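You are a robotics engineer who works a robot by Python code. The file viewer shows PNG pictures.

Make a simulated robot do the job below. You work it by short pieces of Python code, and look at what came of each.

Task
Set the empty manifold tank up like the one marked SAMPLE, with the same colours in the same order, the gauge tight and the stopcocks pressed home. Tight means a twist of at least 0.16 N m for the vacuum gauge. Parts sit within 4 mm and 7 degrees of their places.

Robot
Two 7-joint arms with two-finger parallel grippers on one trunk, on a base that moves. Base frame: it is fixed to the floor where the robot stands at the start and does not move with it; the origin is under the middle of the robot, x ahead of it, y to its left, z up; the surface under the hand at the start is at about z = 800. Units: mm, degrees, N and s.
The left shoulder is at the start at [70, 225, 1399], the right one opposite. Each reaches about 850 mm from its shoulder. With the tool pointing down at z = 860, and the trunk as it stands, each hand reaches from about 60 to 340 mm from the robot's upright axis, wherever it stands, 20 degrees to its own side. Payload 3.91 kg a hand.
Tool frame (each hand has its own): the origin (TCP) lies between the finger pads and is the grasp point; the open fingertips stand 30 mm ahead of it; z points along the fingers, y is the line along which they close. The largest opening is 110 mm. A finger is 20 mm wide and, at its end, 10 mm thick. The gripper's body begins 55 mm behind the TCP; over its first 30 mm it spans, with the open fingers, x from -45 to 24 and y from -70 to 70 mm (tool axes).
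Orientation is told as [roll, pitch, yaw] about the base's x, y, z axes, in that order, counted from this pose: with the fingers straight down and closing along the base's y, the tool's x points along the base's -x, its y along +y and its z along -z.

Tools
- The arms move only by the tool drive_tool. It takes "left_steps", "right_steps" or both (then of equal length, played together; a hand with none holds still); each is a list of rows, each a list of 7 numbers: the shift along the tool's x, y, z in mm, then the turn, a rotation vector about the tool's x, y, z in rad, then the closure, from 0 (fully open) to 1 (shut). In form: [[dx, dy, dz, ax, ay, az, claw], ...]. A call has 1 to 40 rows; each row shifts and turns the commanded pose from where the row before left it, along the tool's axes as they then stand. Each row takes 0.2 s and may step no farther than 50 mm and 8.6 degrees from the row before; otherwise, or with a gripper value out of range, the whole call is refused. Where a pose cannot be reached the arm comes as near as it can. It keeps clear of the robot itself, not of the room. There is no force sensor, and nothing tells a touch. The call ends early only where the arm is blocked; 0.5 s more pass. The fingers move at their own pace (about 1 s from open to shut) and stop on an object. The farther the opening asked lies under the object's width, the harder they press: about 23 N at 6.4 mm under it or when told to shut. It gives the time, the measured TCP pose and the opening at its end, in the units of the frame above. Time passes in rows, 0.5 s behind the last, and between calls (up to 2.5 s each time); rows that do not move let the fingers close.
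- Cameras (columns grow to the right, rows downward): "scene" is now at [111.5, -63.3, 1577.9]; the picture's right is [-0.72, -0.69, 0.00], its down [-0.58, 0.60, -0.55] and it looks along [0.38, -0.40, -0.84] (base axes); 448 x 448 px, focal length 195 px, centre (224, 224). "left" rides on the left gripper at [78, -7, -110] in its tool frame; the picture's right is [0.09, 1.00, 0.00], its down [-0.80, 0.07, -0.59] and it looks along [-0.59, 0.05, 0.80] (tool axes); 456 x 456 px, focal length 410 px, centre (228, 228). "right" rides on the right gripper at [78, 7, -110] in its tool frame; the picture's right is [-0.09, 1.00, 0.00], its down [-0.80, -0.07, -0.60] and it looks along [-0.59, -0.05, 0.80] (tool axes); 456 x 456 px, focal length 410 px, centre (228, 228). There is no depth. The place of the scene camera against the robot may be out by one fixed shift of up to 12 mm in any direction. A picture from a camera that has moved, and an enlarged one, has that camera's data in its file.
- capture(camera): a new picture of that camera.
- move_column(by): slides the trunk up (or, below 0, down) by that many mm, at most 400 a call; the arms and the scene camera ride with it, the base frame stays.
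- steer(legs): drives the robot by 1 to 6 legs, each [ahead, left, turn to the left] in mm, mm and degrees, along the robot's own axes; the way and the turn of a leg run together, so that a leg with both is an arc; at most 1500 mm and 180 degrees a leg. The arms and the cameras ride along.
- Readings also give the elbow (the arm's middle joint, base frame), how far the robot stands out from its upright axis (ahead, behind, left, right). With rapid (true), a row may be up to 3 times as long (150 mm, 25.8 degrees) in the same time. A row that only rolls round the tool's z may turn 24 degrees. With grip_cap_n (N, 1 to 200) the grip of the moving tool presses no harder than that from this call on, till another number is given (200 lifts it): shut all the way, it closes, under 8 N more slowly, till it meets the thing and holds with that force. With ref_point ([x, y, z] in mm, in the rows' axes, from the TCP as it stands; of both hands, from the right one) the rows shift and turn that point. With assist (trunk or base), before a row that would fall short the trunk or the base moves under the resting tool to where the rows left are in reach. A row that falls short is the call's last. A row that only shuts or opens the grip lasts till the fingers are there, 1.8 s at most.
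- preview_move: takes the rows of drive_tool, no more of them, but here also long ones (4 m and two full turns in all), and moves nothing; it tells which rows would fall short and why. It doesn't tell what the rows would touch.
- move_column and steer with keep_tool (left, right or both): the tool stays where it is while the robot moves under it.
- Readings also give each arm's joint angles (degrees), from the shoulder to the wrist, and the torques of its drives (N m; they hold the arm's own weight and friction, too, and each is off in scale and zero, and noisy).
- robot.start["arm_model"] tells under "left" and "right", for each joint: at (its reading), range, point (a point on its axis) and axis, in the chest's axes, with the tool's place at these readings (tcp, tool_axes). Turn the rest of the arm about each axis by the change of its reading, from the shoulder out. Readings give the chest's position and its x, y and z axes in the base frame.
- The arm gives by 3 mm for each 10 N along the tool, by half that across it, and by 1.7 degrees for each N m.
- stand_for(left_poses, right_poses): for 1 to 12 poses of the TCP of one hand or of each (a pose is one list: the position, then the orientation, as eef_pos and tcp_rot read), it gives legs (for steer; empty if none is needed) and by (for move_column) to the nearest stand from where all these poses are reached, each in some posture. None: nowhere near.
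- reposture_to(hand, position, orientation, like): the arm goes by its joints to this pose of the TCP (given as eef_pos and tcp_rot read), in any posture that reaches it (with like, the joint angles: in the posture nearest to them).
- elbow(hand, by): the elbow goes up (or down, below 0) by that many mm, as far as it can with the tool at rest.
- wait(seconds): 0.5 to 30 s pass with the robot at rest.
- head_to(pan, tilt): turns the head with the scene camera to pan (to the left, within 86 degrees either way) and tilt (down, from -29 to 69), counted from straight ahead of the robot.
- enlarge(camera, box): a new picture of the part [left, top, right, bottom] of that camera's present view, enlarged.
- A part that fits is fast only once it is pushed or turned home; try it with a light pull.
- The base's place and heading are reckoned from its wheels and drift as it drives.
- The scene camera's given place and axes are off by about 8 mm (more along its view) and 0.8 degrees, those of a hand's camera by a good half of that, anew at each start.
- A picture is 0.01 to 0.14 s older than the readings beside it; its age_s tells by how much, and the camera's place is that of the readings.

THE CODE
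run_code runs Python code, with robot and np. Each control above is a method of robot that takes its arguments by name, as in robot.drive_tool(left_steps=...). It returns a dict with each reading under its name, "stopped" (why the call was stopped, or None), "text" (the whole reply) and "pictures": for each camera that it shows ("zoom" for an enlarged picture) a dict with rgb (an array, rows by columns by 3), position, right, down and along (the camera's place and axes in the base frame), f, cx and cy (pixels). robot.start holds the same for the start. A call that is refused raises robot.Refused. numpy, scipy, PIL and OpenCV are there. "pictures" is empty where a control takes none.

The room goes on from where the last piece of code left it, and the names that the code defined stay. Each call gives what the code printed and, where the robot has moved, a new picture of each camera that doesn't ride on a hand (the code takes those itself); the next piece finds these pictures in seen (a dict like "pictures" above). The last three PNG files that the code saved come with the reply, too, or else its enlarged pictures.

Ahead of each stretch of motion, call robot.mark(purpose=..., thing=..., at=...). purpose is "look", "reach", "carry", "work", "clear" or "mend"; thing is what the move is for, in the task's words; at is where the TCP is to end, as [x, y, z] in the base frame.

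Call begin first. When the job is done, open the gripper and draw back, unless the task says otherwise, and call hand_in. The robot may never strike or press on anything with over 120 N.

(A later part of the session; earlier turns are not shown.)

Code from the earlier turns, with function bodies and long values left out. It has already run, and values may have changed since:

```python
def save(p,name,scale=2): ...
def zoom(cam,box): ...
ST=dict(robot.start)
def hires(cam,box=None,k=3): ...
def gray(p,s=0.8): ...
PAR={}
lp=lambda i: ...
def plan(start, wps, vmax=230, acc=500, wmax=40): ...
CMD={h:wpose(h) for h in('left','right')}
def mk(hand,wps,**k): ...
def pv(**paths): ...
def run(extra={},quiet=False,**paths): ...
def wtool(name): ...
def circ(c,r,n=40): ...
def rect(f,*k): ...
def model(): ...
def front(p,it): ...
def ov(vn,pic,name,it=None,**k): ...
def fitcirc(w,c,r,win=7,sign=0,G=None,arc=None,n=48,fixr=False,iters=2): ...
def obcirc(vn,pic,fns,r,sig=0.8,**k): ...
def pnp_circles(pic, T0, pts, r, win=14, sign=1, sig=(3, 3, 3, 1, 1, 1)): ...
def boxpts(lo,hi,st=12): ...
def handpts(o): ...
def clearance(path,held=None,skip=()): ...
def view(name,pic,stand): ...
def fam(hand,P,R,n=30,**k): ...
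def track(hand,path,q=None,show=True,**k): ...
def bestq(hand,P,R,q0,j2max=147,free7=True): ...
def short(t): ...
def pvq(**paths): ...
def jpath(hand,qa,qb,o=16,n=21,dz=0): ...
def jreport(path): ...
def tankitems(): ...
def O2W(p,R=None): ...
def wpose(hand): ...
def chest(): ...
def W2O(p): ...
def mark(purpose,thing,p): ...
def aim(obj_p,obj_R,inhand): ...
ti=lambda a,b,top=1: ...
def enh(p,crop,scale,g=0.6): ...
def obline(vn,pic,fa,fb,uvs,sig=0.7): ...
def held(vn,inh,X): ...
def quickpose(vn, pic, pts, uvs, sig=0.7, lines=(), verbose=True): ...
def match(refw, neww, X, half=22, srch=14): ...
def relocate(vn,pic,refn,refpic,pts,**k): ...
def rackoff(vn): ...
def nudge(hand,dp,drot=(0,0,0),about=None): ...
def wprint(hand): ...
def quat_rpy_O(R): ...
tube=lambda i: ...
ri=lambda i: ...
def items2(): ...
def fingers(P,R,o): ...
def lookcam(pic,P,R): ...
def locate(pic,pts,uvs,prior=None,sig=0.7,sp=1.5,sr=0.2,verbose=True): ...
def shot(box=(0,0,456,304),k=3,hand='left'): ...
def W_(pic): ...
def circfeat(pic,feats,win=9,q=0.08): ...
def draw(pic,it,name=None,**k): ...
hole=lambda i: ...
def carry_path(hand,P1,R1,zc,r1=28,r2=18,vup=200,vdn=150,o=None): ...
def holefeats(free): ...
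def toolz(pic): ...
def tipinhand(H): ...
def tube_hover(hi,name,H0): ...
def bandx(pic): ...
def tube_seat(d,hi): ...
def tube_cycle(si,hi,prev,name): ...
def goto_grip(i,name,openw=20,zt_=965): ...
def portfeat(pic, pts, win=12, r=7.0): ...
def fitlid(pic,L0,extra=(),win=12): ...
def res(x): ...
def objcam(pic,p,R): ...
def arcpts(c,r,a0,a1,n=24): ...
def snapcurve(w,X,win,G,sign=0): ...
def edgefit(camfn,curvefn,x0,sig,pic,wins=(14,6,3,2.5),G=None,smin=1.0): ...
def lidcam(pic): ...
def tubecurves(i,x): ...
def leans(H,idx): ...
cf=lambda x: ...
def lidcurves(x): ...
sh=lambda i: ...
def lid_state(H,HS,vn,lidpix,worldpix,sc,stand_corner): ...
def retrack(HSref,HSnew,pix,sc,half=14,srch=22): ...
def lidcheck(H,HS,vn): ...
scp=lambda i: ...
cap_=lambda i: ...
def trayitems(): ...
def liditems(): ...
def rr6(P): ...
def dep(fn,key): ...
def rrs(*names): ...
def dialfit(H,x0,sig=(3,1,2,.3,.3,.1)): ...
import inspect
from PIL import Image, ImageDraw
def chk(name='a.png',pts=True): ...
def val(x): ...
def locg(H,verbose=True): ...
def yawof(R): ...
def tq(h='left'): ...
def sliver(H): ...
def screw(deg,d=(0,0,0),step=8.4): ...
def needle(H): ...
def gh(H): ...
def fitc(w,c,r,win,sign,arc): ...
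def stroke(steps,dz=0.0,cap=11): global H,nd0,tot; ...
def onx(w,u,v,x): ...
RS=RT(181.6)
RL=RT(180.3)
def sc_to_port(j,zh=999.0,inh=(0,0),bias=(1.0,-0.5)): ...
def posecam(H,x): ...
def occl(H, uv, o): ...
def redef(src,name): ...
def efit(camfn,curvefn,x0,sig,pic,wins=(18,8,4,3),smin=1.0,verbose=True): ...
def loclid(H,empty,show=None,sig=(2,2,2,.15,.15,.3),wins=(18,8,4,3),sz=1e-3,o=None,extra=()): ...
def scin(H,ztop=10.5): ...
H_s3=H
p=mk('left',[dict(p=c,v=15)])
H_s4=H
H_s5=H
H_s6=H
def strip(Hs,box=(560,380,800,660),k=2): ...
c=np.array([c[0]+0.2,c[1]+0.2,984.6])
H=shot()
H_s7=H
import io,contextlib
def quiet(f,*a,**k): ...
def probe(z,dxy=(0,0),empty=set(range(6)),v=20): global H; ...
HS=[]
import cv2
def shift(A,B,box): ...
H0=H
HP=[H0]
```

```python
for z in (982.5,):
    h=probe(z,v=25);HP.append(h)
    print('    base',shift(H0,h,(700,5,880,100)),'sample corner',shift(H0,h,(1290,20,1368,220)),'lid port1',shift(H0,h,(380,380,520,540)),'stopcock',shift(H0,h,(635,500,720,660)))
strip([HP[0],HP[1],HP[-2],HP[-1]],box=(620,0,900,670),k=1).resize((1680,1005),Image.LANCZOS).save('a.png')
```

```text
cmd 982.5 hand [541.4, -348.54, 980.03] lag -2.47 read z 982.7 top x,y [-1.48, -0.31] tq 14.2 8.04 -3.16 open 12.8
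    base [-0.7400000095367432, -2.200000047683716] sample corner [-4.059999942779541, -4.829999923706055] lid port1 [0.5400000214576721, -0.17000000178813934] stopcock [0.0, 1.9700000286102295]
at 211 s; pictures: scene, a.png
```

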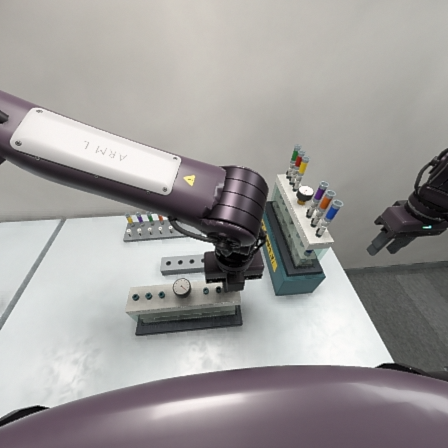

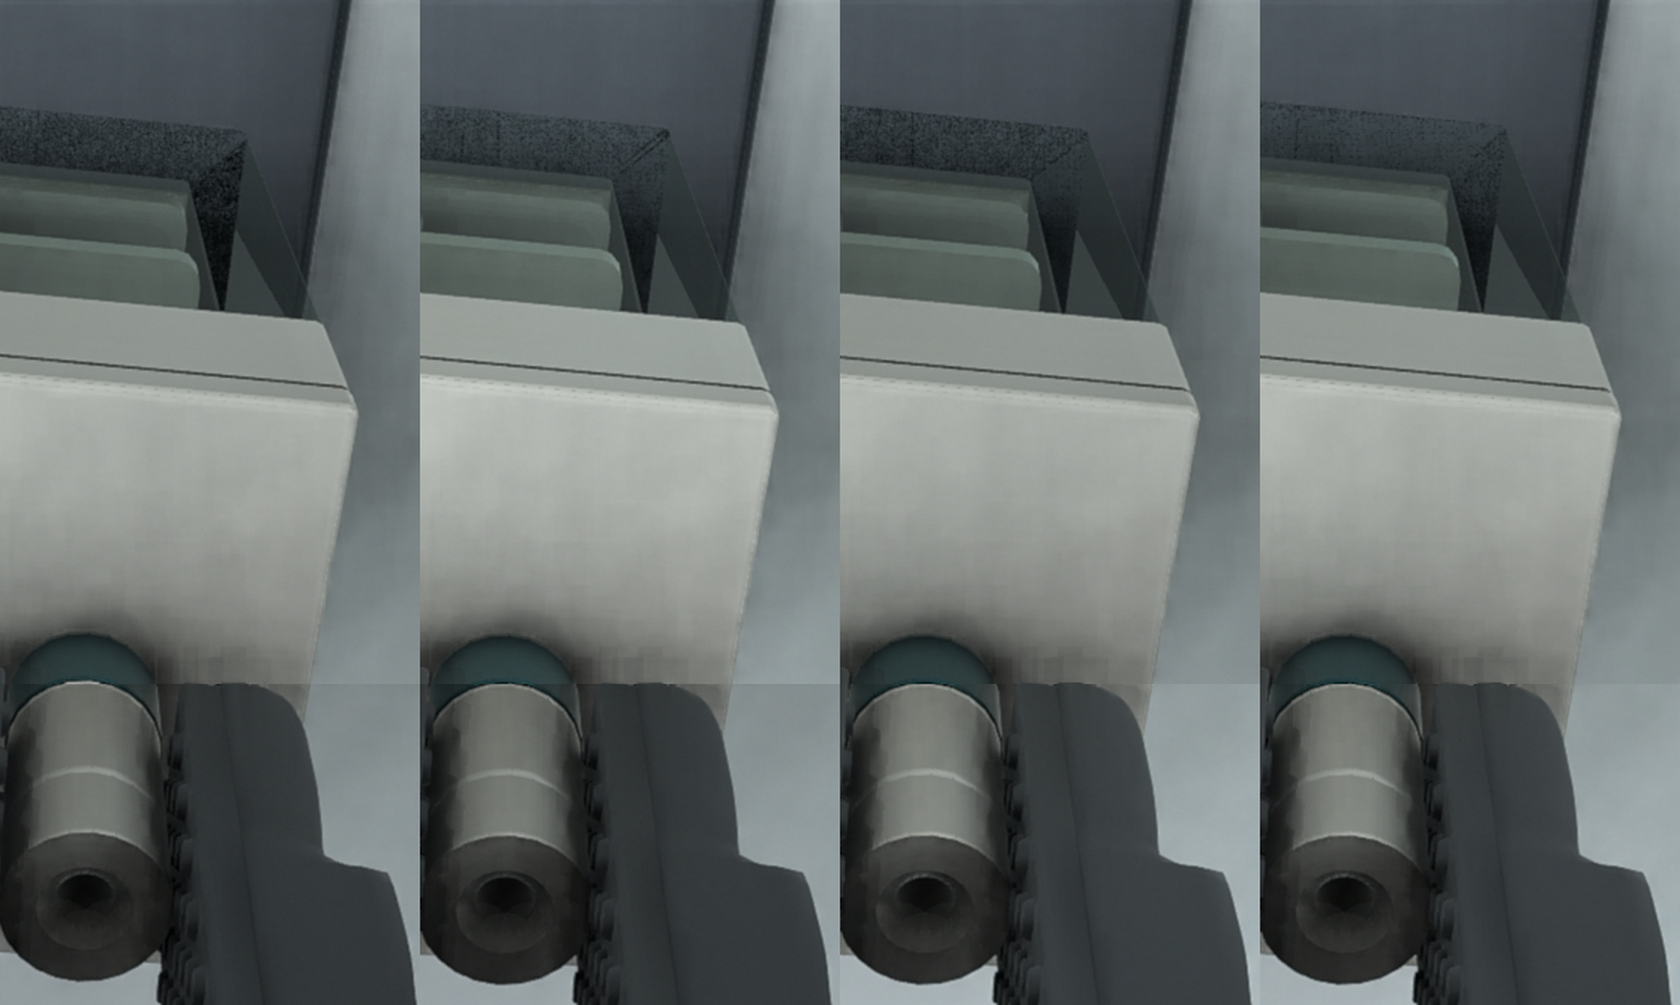

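```python
def leave_to(g,R,zseat,thing,nxt,o_rel=20,o_next=26,zup=1022,zap=935):
    P0,R0=CMD['left'];Pd=np.array([P0[0],P0[1],zseat-2.0])
    p0=mk('left',[dict(p=Pd,v=25)]);p0.append((Pd,R0,o_rel))
    u=(g-Pd)*[1,1,0];u/=np.linalg.norm(u)
    p1=plan((Pd,R0,o_rel),[dict(p=[Pd[0],Pd[1],zup],r=18,v=150),dict(p=np.r_[Pd[:2]+u[:2]*70,zup],r=40,o=o_next),dict(p=[g[0],g[1],zap],R=R,r=45),dict(p=g+[0,0,25],v=160),dict(p=g,v=90)],vmax=270)
    t=pv(left=p0+p1);assert 'every row' in t
    mark('clear',thing,[Pd[0],Pd[1],zup]);r=run(left=p0,quiet=True);assert not r['stopped']
    mark('reach',nxt,g);r=run(left=p1);return p1
def sc_seen(H,i):
    # stopcock top in the tool frame, open fingers around it
    tz=toolz(H);G=gray(H);z=H['w0'][0][2]-1.3-837.2
    best=None
    for x0 in (-2,0,2):
        try: c,r,q=fitcirc(tz,[x0,0,-z],6.7,12,1,G,arc=(110,250),iters=3)
        except Exception: continue
        sc=q+0.3*abs(r-6.72)
        if best is None or sc<best[0]: best=(sc,c,r,q)
    print('  stopcock in tool: x %.2f y %.2f z %.1f r %.2f q %.3f'%(best[1][0],-best[1][1],z,best[2],best[3]));return np.array([best[1][0],-best[1][1],z])
BT=np.array([-2.1,0.9,10.8])
p=leave_to(scp(4)+BT,RS,979.6,'stopcock','stopcock')
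print(np.array([q[0] for q in p]))
H=shot();sc_seen(H,4);save(H,'a.png',1)
z=zoom('scene',(195,265,255,310));save(z,'b.png',2)
```

```text
16 rows: every row is in reach
Traceback (most recent call last):
  File "code149", line 20, in <module>
    p=leave_to(scp(4)+BT,RS,979.6,'stopcock','stopcock')
  File "code149", line 8, in leave_to
    mark('reach',nxt,g);r=run(left=p1);return p1
                          ~~~^^^^^^^^^
  File "code20", line 45, in run
    r=upd(robot.drive_tool(**{k:v[i:i+40] for k,v in a.items()},**extra))
          ~~~~~~~~~~~~~~~~^^^^^^^^^^^^^^^^^^^^^^^^^^^^^^^^^^^^^^^^^^^^^^
Refused: row 4 steps farther than a row can; nothing moved
at 213 s; pictures: scene
```

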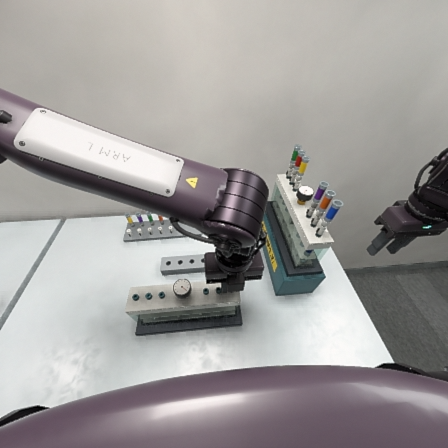

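```python
def leave_to(g,R,zseat,thing,nxt,o_rel=20,o_next=26,zup=1022,zap=935,rel=True):
    P0,R0=CMD['left'];Pd=np.array([P0[0],P0[1],zseat-2.0]) if rel else P0
    p0=(mk('left',[dict(p=Pd,v=25)])+[(Pd,R0,o_rel)]) if rel else []
    u=(g-Pd)*[1,1,0];u/=np.linalg.norm(u)
    p1=plan((Pd,R0,o_rel),[dict(p=[Pd[0],Pd[1],zup],r=18,v=150),dict(p=np.r_[Pd[:2]+u[:2]*70,zup],r=40,o=o_next),dict(p=[g[0],g[1],zap],R=R,r=45),dict(p=g+[0,0,25],v=160),dict(p=g,v=90)],vmax=235)
    t=pv(left=p0+p1);assert 'every row' in t
    if rel: mark('clear',thing,[Pd[0],Pd[1],zup]);r=run(left=p0,quiet=True);assert not r['stopped']
    mark('reach',nxt,g);r=run(left=p1);return p1
wprint('left')
p=leave_to(scp(4)+BT,RS,979.6,'stopcock','stopcock',rel=False)
print(np.array([q[0] for q in p]))
H=shot();sc_seen(H,4);save(H,'a.png',1)
z=zoom('scene',(195,265,255,310));save(z,'b.png',2)
```

```text
left [ 541.8 -349.9  978.3] [   0.1    0.1 -179.5] open 19.8 q [119.9, 5.5, -104.9, 117.2, -65.6, 20.8, 22.4] tq [12.97, 3.66, 7.11, -2.91, 0.02, -0.01, -0.02]
14 rows: every row is in reach
left [ 840.2 -158.8  848.2] [   0.1   -0.2 -178.6] open 25.8 q [97.0, 10.4, -129.2, 55.2, -60.8, 26.6, -39.6] tq [21.74, -0.55, 5.42, -4.1, 0.11, -0.03, 0.03]
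   off from aim [ 1.7 -2.   0.2] [-0.11, 0.2, -0.19] t 215.7
[[ 539.8 -348.2  988.1]
 [ 541.8 -346.9 1014.7]
 [ 570.5 -328.5 1022. ]
 [ 608.8 -303.9 1017. ]
 [ 646.  -280.1 1004.8]
 [ 682.9 -256.4  991.4]
 [ 719.8 -232.8  978. ]
 [ 756.7 -209.1  964.7]
 [ 793.7 -185.5  951.3]
 [ 825.6 -165.   932.3]
 [ 837.4 -157.5  904.5]
 [ 838.5 -156.8  876.2]
 [ 838.5 -156.8  858.3]
 [ 838.5 -156.8  848. ]]
  stopcock in tool: x 0.30 y -0.85 z 9.7 r 6.80 q 0.014
at 216 s; pictures: scene, a.png, b.png
```

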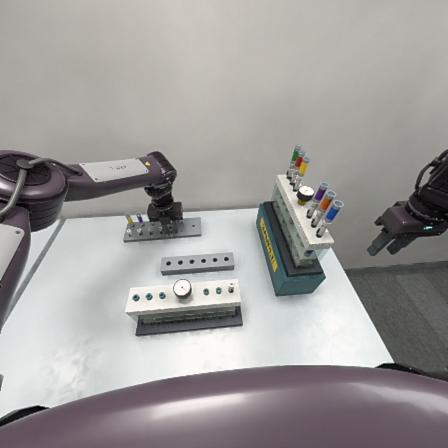

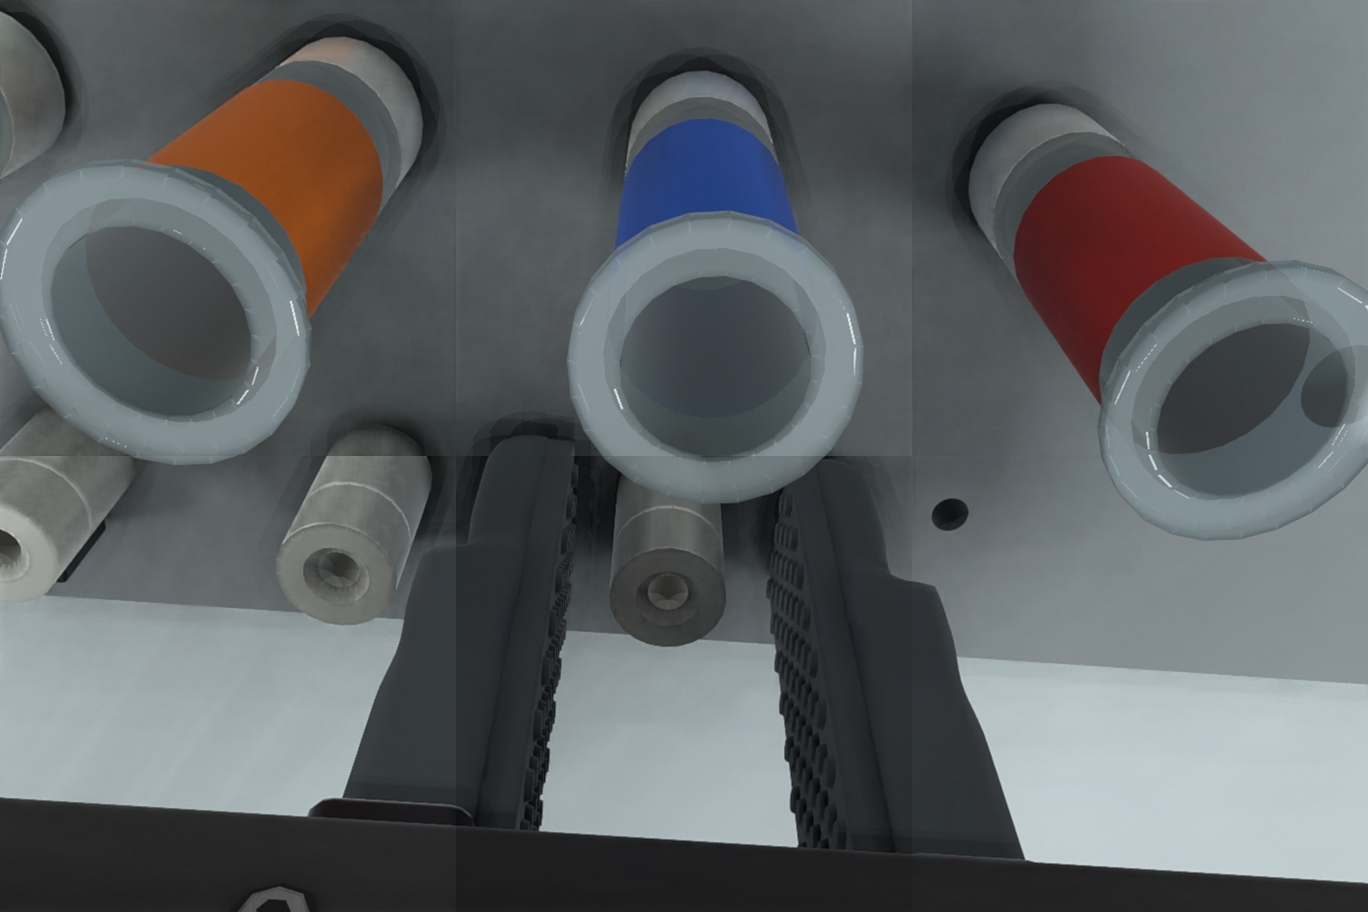

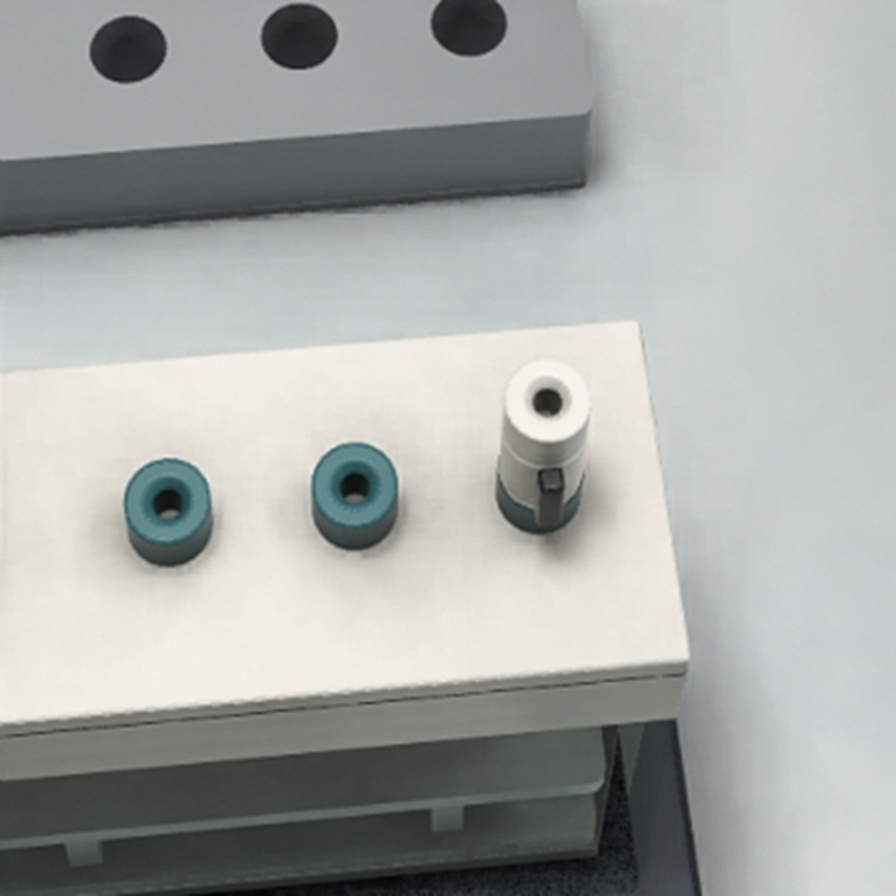

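```python
def sc_to_port(j,zh=998.0,inh=(0,0),bias=(1.6,-0.3)):
    P0,R0=CMD['left'];X=lp(j)(PAR);h=np.array([X[0]-inh[0]-bias[0],X[1]-inh[1]-bias[1],zh])
    u=(P0-h)*[1,1,0];u/=np.linalg.norm(u)
    return mk('left',[dict(p=P0+[0,0,75],r=50,v=200),dict(p=h+u*70+[0,0,32],r=40,R=RL),dict(p=h+[0,0,26],r=16),dict(p=h,v=90)],vmax=235)
def grip(): return run(left=[(*CMD['left'],0)])
grip();assert 12<ST['left_opening']<14.5
H=shot();t=quiet(scin,H);print(t)
p=sc_to_port(1,inh=(t[0]+0.2,-0.15));tt=pv(left=p);assert 'every row' in tt
mark('carry','stopcock',lp(1)(PAR)+[0,0,36])
r=run(left=p)
H=shot();P_,R_=loclid(H,{1,2,3,4,5},'a.png');t=scin(H)
print('axis off port',(P_+R_@[t[0]+0.2,-t[1],36]-lp(1)(PAR)).round(2),'hand-cmd',(P_-CMD['left'][0]).round(2))
```

```text
left [ 840.6 -158.7  848.6] [  -0.1   -0.1 -178.1] open 12.8 q [97.0, 10.3, -129.1, 55.1, -61.1, 26.5, -39.2] tq [22.45, -0.36, 5.97, -3.16, 0.08, 0.23, 0.04]
   off from aim [ 2.1 -1.9  0.6] [0.1, 0.1, 0.31] t 216.7
[ -0.8  -0.2 -10.5]
13 rows: every row is in reach
left [ 542.  -322.7  997.7] [   0.2   -0.1 -179.7] open 12.8 q [122.6, 11.6, -103.9, 121.8, -66.6, 23.2, 21.1] tq [13.16, 3.19, 6.88, -3.28, 0.07, -0.1, 0.01]
   off from aim [ 1.6 -4.3 -0.3] [-0.2, 0.1, 0.01] t 219.7
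  edge px [0.17, 0.13, 0.22, 0.14]
  vs reading [-1.11, 1.15, -0.63, 0.0, 0.0, 0.03, -0.0] sd [0.17, 0.15, 0.15] hand [540.94, -321.51, 997.07]
  top [-0.86, -0.23, -10.5] 6.74 0.012 bottom [-0.39, -0.02, -36.1] 6.82 0.012
axis off port [-1.2 -3.1 15.3] hand-cmd [ 0.5 -3.1 -0.9]
at 220 s; pictures: scene, a.png
```

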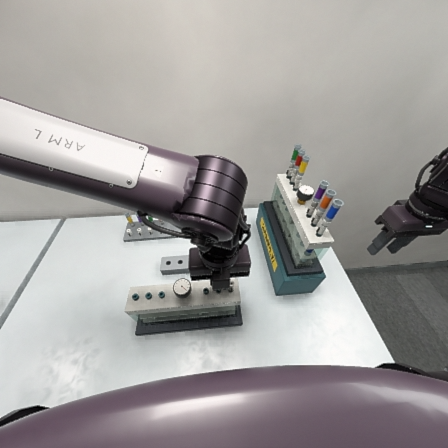

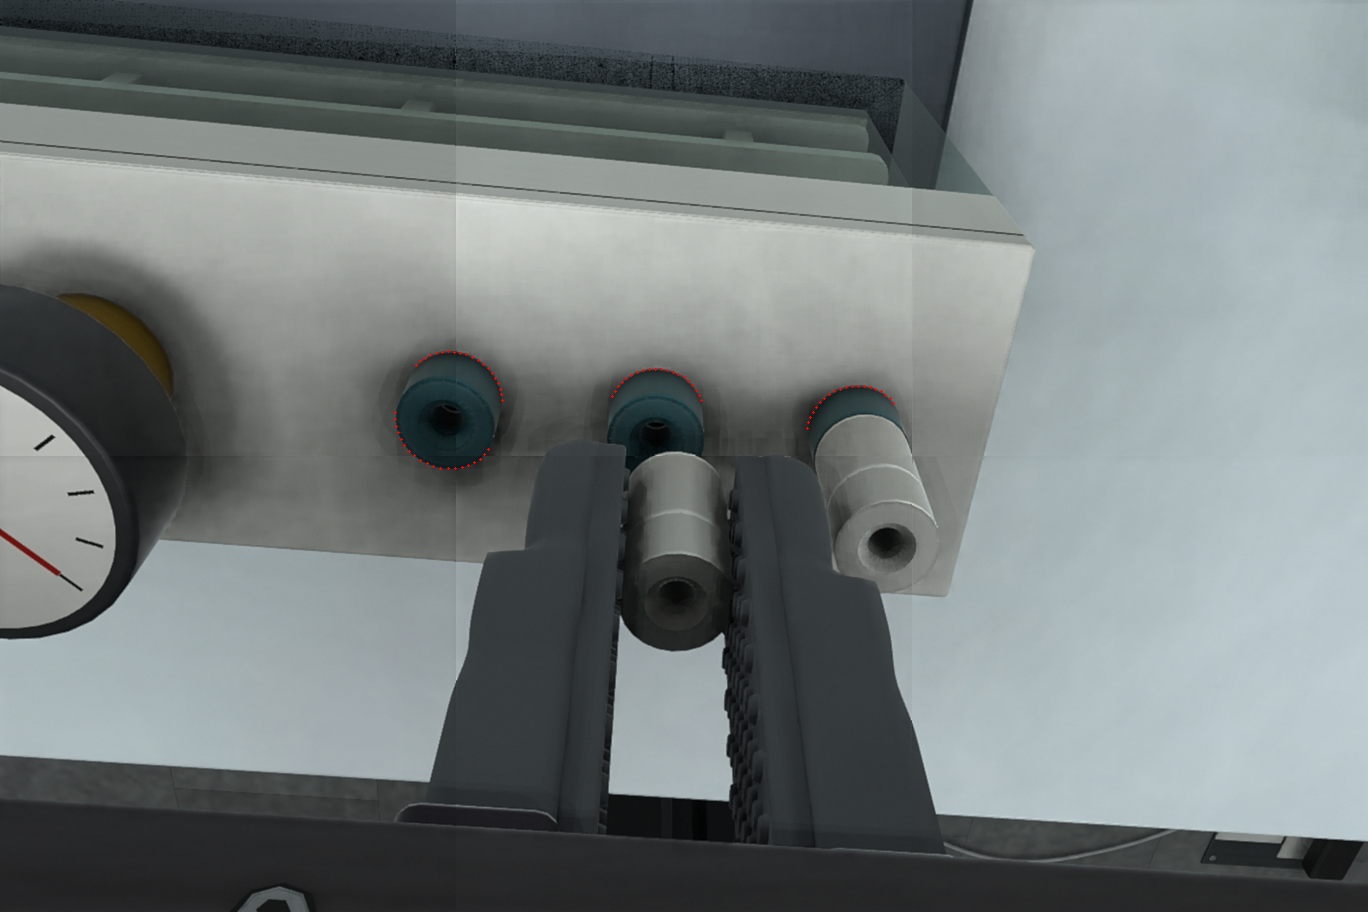

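```python
NB=np.array([1.5,-0.4])
def sc_down(j,P_,R_,t,z=978.5):
    off=(P_+R_@[t[0]+0.5,-t[1],36]-lp(j)(PAR))[:2];b=(P_-CMD['left'][0])[:2]
    d=-off+0.35*(b-NB);c=CMD['left'][0]+np.r_[d,0];print('  off',off.round(2),'bias',b.round(2),'move',d.round(2))
    return run(left=mk('left',[dict(p=c+[0,0,-3],v=25),dict(p=[c[0],c[1],z],v=35)]))
sc_down(1,P_,R_,t)
H=shot();P_,R_=loclid(H,{2,3,4,5});t=scin(H)
print('axis off port',(P_+R_@[t[0]+0.5,-t[1],36]-lp(1)(PAR)).round(2),'hand-cmd',(P_-CMD['left'][0]).round(2))
Image.fromarray(H['rgb']).crop((360,300,1060,720)).resize((1400,840),Image.LANCZOS).save('a.png')
```

```text
off [-0.9 -3.1] bias [ 0.5 -3.1] move [0.6 2.1]
left [ 541.7 -318.9  981.6] [   0.3   -0.1 -179.6] open 12.8 q [121.3, 11.2, -106.5, 122.1, -64.7, 20.6, 21.1] tq [12.36, 2.31, 5.66, -2.77, -0.07, -0.07, -0.08]
   off from aim [ 0.7 -2.7  3.1] [-0.3, 0.1, 0.11] t 221.0
  edge px [0.34, 0.44, 0.23]
  vs reading [-0.44, 0.35, -0.77, 0.02, -0.02, -0.02, 0.0] sd [0.14, 0.12, 0.16] hand [541.25, -318.58, 980.83]
  top [-0.84, -0.22, -10.5] 6.76 0.013 bottom [-0.46, -0.06, -36.1] 6.85 0.011
axis off port [-0.6 -0.2 -1. ] hand-cmd [ 0.3 -2.3  2.3]
at 221 s; pictures: scene, a.png
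```

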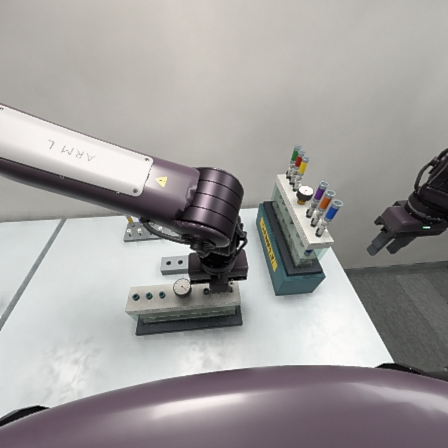

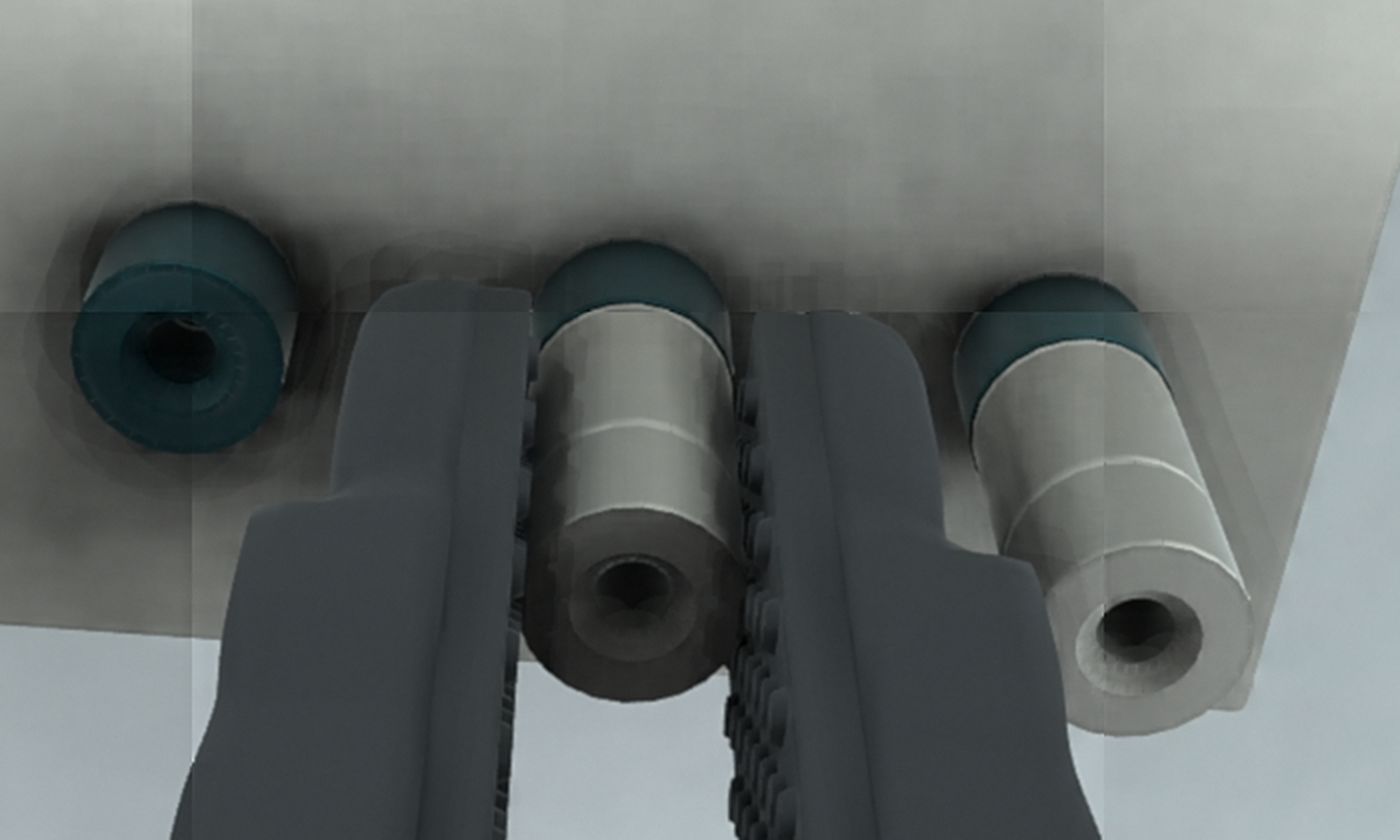

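```python
def gapinfo(H,j,P_,R_):
    # apparent gap between the held stopcock's lower edge and the port (mm, taking both on one axis)
    w=W_(H);X=lp(j)(PAR);c,r,q=fitcirc(w,X,6.8,12,-1,gray(H),arc=(-55,55),iters=3,fixr=True)
    dv=X-w['position'];return -(c[0]-X[0])*dv[2]/dv[0]
def sc_press(j,P_,empty,dep=11.7,thing='stopcock'):
    global H
    b=(P_-CMD['left'][0])[:2];d=np.clip(0.45*(b-NB),-1,1);c=CMD['left'][0]+np.r_[d,0];c[2]=P_[2]-dep
    mark('work',thing,[c[0],c[1],P_[2]])
    r=run(left=mk('left',[dict(p=c,v=18)]))
    H1=shot();P1,R1=quiet(loclid,H1,empty);print('  pressed: hand',P1.round(2),'slip',round(P_[2]-P1[2],2),'lag',round(P1[2]-c[2],1),'gap',round(gapinfo(H1,j,P1,R1),2))
    c[2]=P1[2]+2.3
    r=run(left=mk('left',[dict(p=c,v=25)]))
    H=shot();P2,R2=quiet(loclid,H,empty);print('  pulled: hand',P2.round(2),'rise over lid',round(P2[2]-P1[2],2),'gap',round(gapinfo(H,j,P2,R2),2))
    strip([H1,H],box=(500,330,900,680),k=2).save('a.png')
    return P1[2],P2[2]-P1[2]
print([round(gapinfo(h,0,None,None),2) for h in (H_s3,H_s4,H_s6,H_s7,HP[0],HP[-1])])
zs_,rise=sc_press(1,P_,{2,3,4,5})
```

```text
[np.float64(2.18), np.float64(0.23), np.float64(0.55), np.float64(2.87), np.float64(0.23), np.float64(0.17)]
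left [ 543.  -319.3  978.4] [   0.1    0.3 -179.5] open 12.9 q [121.0, 10.8, -106.7, 121.8, -64.8, 20.0, 21.1] tq [6.97, -0.67, 1.34, -0.26, 0.77, -0.3, 0.01]
   off from aim [ 2.6 -2.2  9.3] [-0.1, -0.3, 0.21] t 221.8
  pressed: hand [ 541.2 -318.6  978.5] slip 2.28 lag 9.4 gap 0.17
left [ 543.1 -319.2  978.9] [   0.2    0.  -179.6] open 12.8 q [121.1, 11.1, -106.3, 122.3, -65.0, 20.3, 21.3] tq [13.79, 3.1, 7.69, -2.83, 0.03, 0.07, 0.02]
   off from aim [ 2.7 -2.1 -2. ] [-0.2, -0.0, 0.11] t 222.6
  pulled: hand [ 541.4 -318.6  978.6] rise over lid 0.04 gap 0.2
at 223 s; pictures: scene, a.png
```

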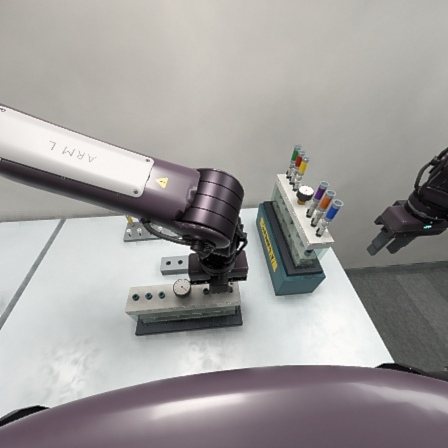

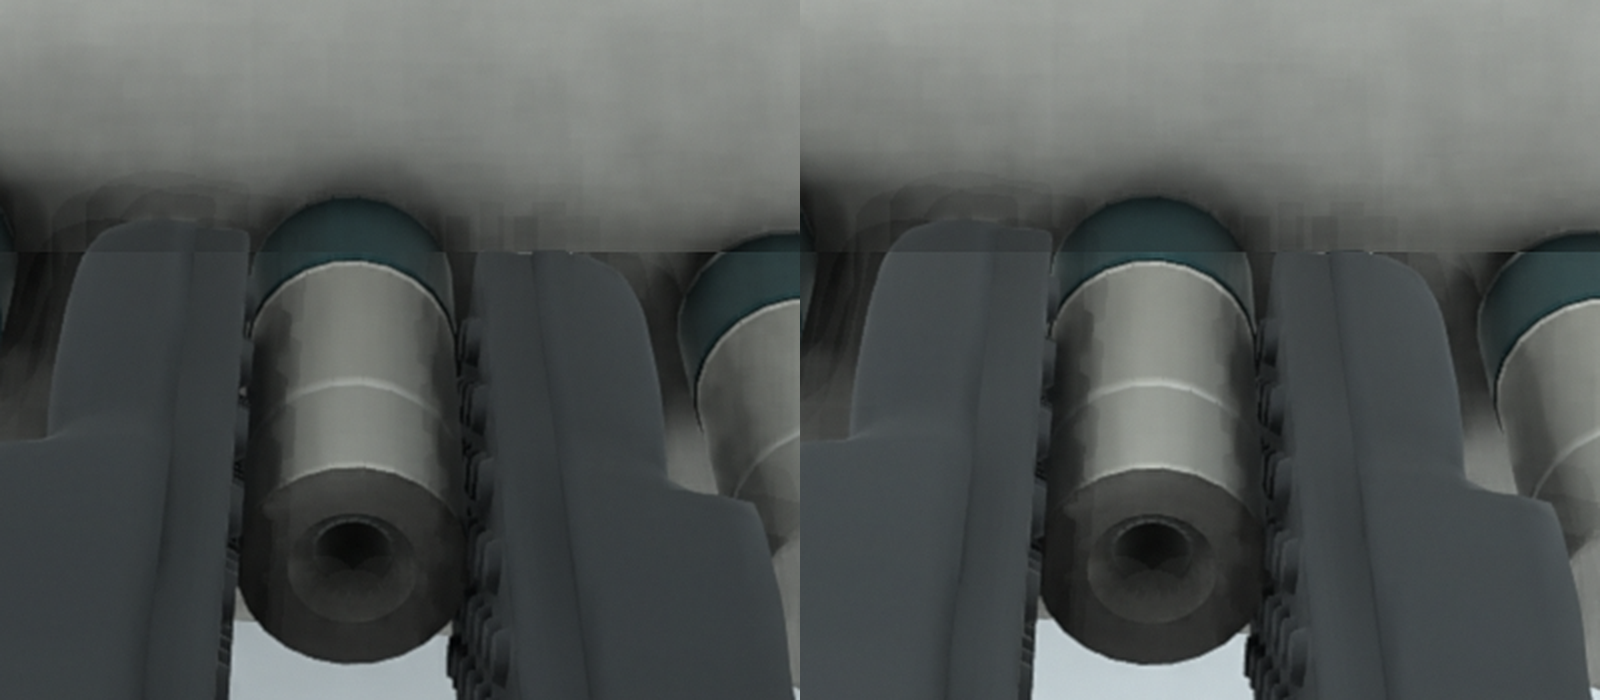

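```python
def lidshot(): return hires('scene',(122,268,252,340),6)
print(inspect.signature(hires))
A=lidshot();print(A['rgb'].shape)
c=CMD['left'][0]+[0,0,1.3]
r=run(left=mk('left',[dict(p=c,v=25)]))
H=shot();P2,R2=quiet(loclid,H,{2,3,4,5});print('  pulled: hand',P2.round(2),'rise over lid',round(P2[2]-zs_,2),'gap',round(gapinfo(H,1,P2,R2),2))
B=lidshot()
im=np.concatenate([A['rgb'],B['rgb']],0);Image.fromarray(im).resize((im.shape[1]*3//2,im.shape[0]*3//2),Image.LANCZOS).save('a.png')
```

```text
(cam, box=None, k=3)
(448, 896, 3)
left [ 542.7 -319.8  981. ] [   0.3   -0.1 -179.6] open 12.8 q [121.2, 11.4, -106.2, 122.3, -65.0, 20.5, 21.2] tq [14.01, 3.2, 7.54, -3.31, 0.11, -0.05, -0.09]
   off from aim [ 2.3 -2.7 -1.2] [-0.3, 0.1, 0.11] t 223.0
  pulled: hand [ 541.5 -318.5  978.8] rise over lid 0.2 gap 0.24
at 223 s; pictures: scene, a.png
```

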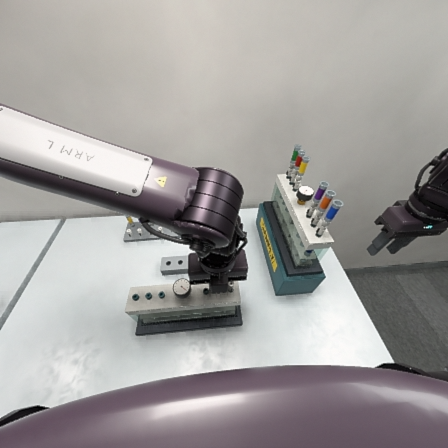

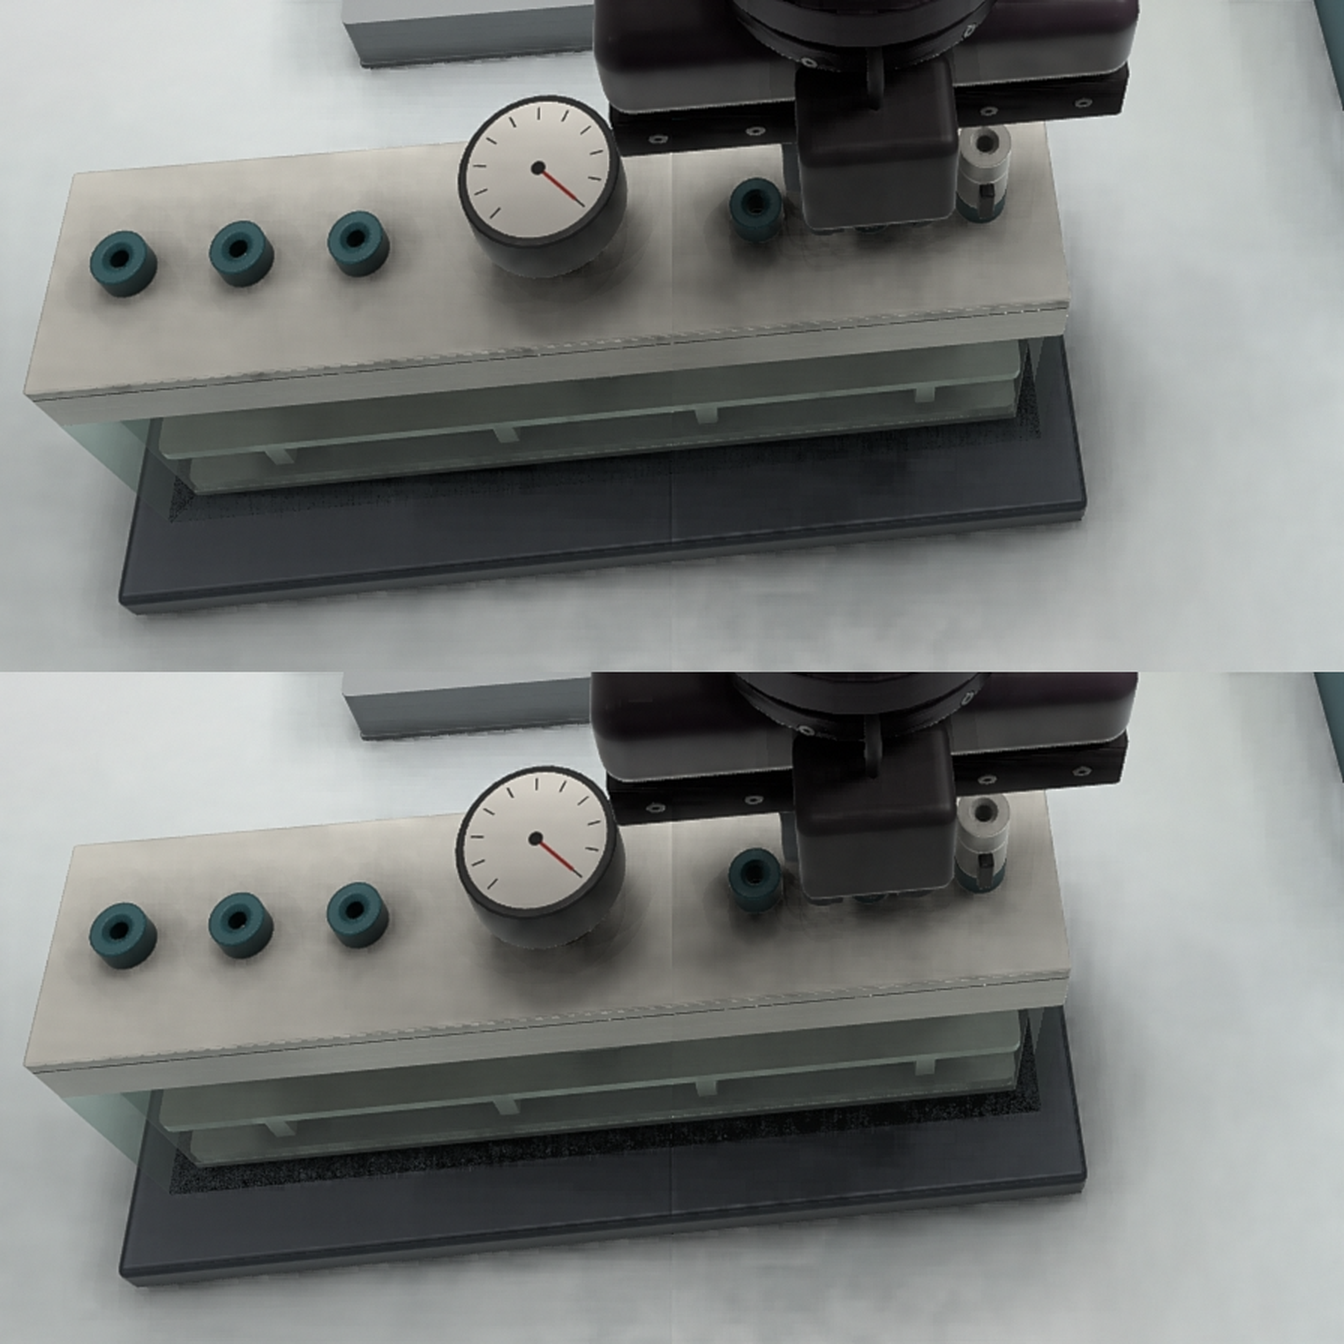

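```python
def sc_fetch(i,j,empty,zseat):
    global H,P_,R_,t,BT
    leave_to(scp(i)+BT,RS,zseat,'stopcock','stopcock')
    H=shot();s=sc_seen(H,i);Hs=H
    assert abs(s[0])<3 and abs(s[1])<3.5
    BT[1]+=-0.6*(s[1]-0.15)
    p=[]
    if abs(s[1]-0.15)>1.3: p=mk('left',[dict(p=CMD['left'][0]+[0,-(s[1]-0.15),0],v=20)])
    p.append((p[-1][0] if p else CMD['left'][0],CMD['left'][1],0));run(left=p)
    assert 12<ST['left_opening']<14.5
    H=shot();t=quiet(scin,H);print(t)
    p=sc_to_port(j,inh=(t[0]+0.4,-0.15),bias=(1.3,-1.0));tt=pv(left=p);assert 'every row' in tt
    mark('carry','stopcock',lp(j)(PAR)+[0,0,36])
    r=run(left=p)
    H=shot();P_,R_=loclid(H,empty,'a.png');t=scin(H)
    print('axis off port',(P_+R_@[t[0]+0.5,-t[1],36]-lp(j)(PAR)).round(2),'hand-cmd',(P_-CMD['left'][0]).round(2))
BT=np.array([-2.1,1.4,11.3])
sc_fetch(3,2,{2,3,4,5},zs_)
```

```text
17 rows: every row is in reach
left [ 837.8 -119.9  849.2] [   0.    -0.2 -178.3] open 25.9 q [96.6, 16.5, -125.4, 56.9, -64.1, 23.3, -44.9] tq [22.6, 0.28, 5.53, -3.16, 0.09, -0.12, 0.02]
   off from aim [ 0.4 -1.6  0.7] [-0.01, 0.2, 0.11] t 227.6
  stopcock in tool: x 1.83 y 0.55 z 10.7 r 6.81 q 0.019
left [ 837.6 -119.7  849. ] [   0.1   -0.1 -178.4] open 12.9 q [96.7, 16.8, -125.3, 57.4, -63.9, 22.8, -44.7] tq [22.02, -0.63, 5.7, -3.41, 0.02, -0.02, 0.0]
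   off from aim [ 0.2 -1.3  0.5] [-0.1, 0.1, 0.01] t 228.6
[  2.1  -0.1 -10.5]
13 rows: every row is in reach
left [ 541.  -290.7  997. ] [   0.1   -0.1 -179.7] open 12.9 q [123.7, 17.4, -105.8, 126.7, -66.1, 22.4, 19.5] tq [12.64, 2.3, 6.35, -3.55, 0.08, -0.1, -0.05]
   off from aim [ 3.6 -3.  -1. ] [-0.1, 0.1, 0.01] t 231.6
  edge px [0.23, 0.11, 0.2]
  vs reading [-1.84, 0.36, 0.78, -0.0, -0.0, -0.11, -0.0] sd [0.19, 0.15, 0.26] hand [539.16, -290.32, 997.78]
  top [2.05, -0.07, -10.5] 6.67 0.014 bottom [-5.5, 0.45, -36.1] 11.68 0.255
axis off port [ 0.4 -1.6 16. ] hand-cmd [ 1.7 -2.6 -0.2]
at 232 s; pictures: scene, a.png
```

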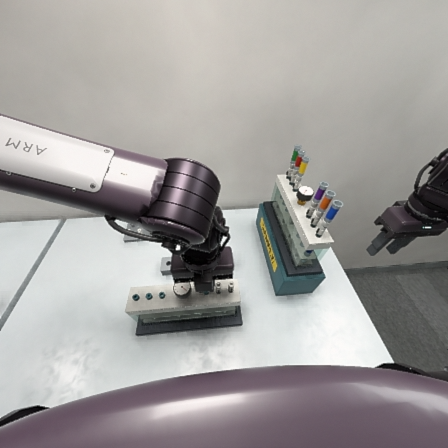

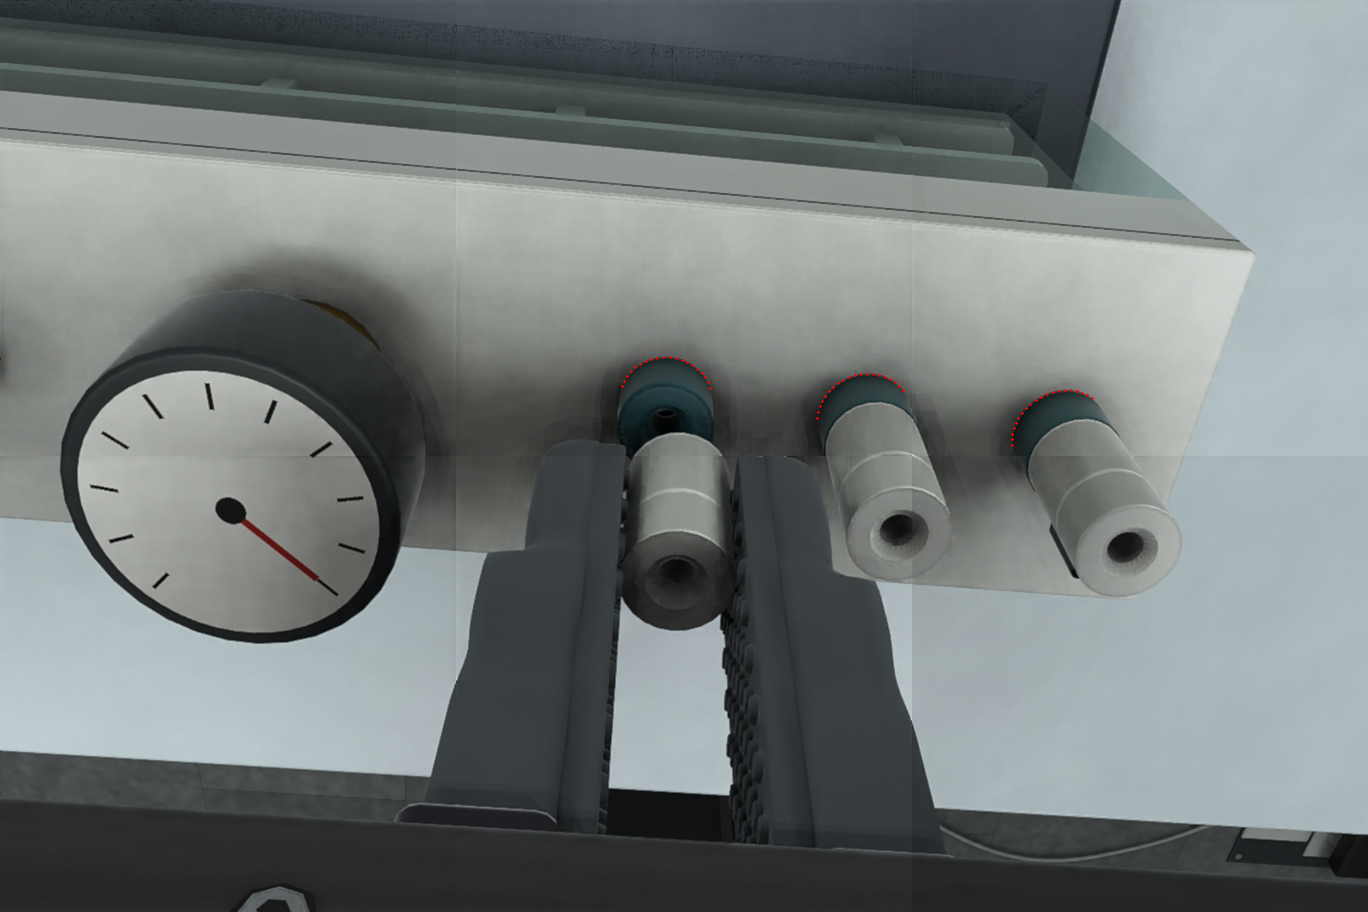

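```python
def lidlift(A,B):
    base=shift(A,B,(680,290,760,370));r=shift(A,B,(660,180,740,235));l=shift(A,B,(5,235,70,290));g=shift(A,B,(320,70,400,150))
    print('  scene shifts px: base',np.round(base,1),'lid right',np.round(r,1),'lid left',np.round(l,1),'gauge',np.round(g,1))
def sc_press(j,P_,empty,dep=11.7,thing='stopcock',up=3.2):
    global H
    b=(P_-CMD['left'][0])[:2];d=np.clip(0.45*(b-NB),-1,1);c=CMD['left'][0]+np.r_[d,0];c[2]=P_[2]-dep
    mark('work',thing,[c[0],c[1],P_[2]])
    r=run(left=mk('left',[dict(p=c,v=18)]))
    H1=shot();P1,R1=quiet(loclid,H1,empty);print('  pressed: hand',P1.round(2),'slip',round(P_[2]-P1[2],2),'lag',round(P1[2]-c[2],1),'gap',round(gapinfo(H1,j,P1,R1),2))
    A=lidshot();c[2]=P1[2]+up
    r=run(left=mk('left',[dict(p=c,v=25)]))
    H=shot();P2,R2=quiet(loclid,H,empty);print('  pulled: hand',P2.round(2),'rise over lid',round(P2[2]-P1[2],2),'gap',round(gapinfo(H,j,P2,R2),2))
    B=lidshot()
    try: lidlift(A,B)
    except Exception as e: print(e)
    strip([H1,H],box=(500,330,900,680),k=2).save('a.png')
    return P1[2],P2[2]-P1[2]
def sc_set(j,empty):
    global H,P_,R_,zs_,rise
    sc_down(j,P_,R_,t)
    H=shot();P_,R_=quiet(loclid,H,empty-{j});g=gapinfo(H,j,P_,R_);print('  down: hand',P_.round(2),'hand-cmd',(P_-CMD['left'][0]).round(2),'gap',round(g,2))
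    if g>1.5 or P_[2]>984: save(H,'a.png',1);return
    zs_,rise=sc_press(j,P_-[0,0,max(0,g-0.25)],empty-{j})
sc_set(2,{2,3,4,5})
```

```text
off [ 0.4 -1.6] bias [ 1.7 -2.6] move [-0.3  0.8]
left [ 539.8 -288.7  983.3] [   0.1    0.2 -179.6] open 12.9 q [122.6, 16.5, -108.1, 126.9, -64.5, 19.8, 19.9] tq [9.9, 0.03, 5.29, -1.71, 0.56, -0.02, 0.03]
   off from aim [ 2.6 -1.9  4.8] [-0.1, -0.2, 0.11] t 232.6
  down: hand [ 538.9 -288.5  982.4] hand-cmd [ 1.8 -1.7  3.9] gap 0.28
left [ 540.4 -289.8  980. ] [  -0.1    0.3 -179.5] open 12.8 q [122.2, 15.9, -108.3, 126.4, -64.6, 19.4, 19.9] tq [7.28, -0.35, 2.37, -1.67, 1.25, -0.84, -0.06]
   off from aim [ 3.2 -2.3  9.4] [0.1, -0.3, 0.21] t 233.6
  pressed: hand [ 539.4 -288.6  980.1] slip 2.23 lag 9.5 gap 0.08
left [ 539.2 -290.9  983.7] [   0.     0.2 -179.5] open 12.8 q [122.8, 16.4, -107.5, 126.9, -65.0, 20.3, 20.1] tq [12.84, 1.42, 6.98, -2.78, 0.52, 0.07, -0.02]
   off from aim [ 2.  -3.5  0.4] [0.0, -0.2, 0.21] t 234.6
  pulled: hand [ 539.  -289.2  983.9] rise over lid 3.81 gap 0.91
  scene shifts px: base [-0.9  3.8] lid right [-0.8  5.1] lid left [-4.1  5.9] gauge [-8.  -0.2]
at 235 s; pictures: scene, a.png
```

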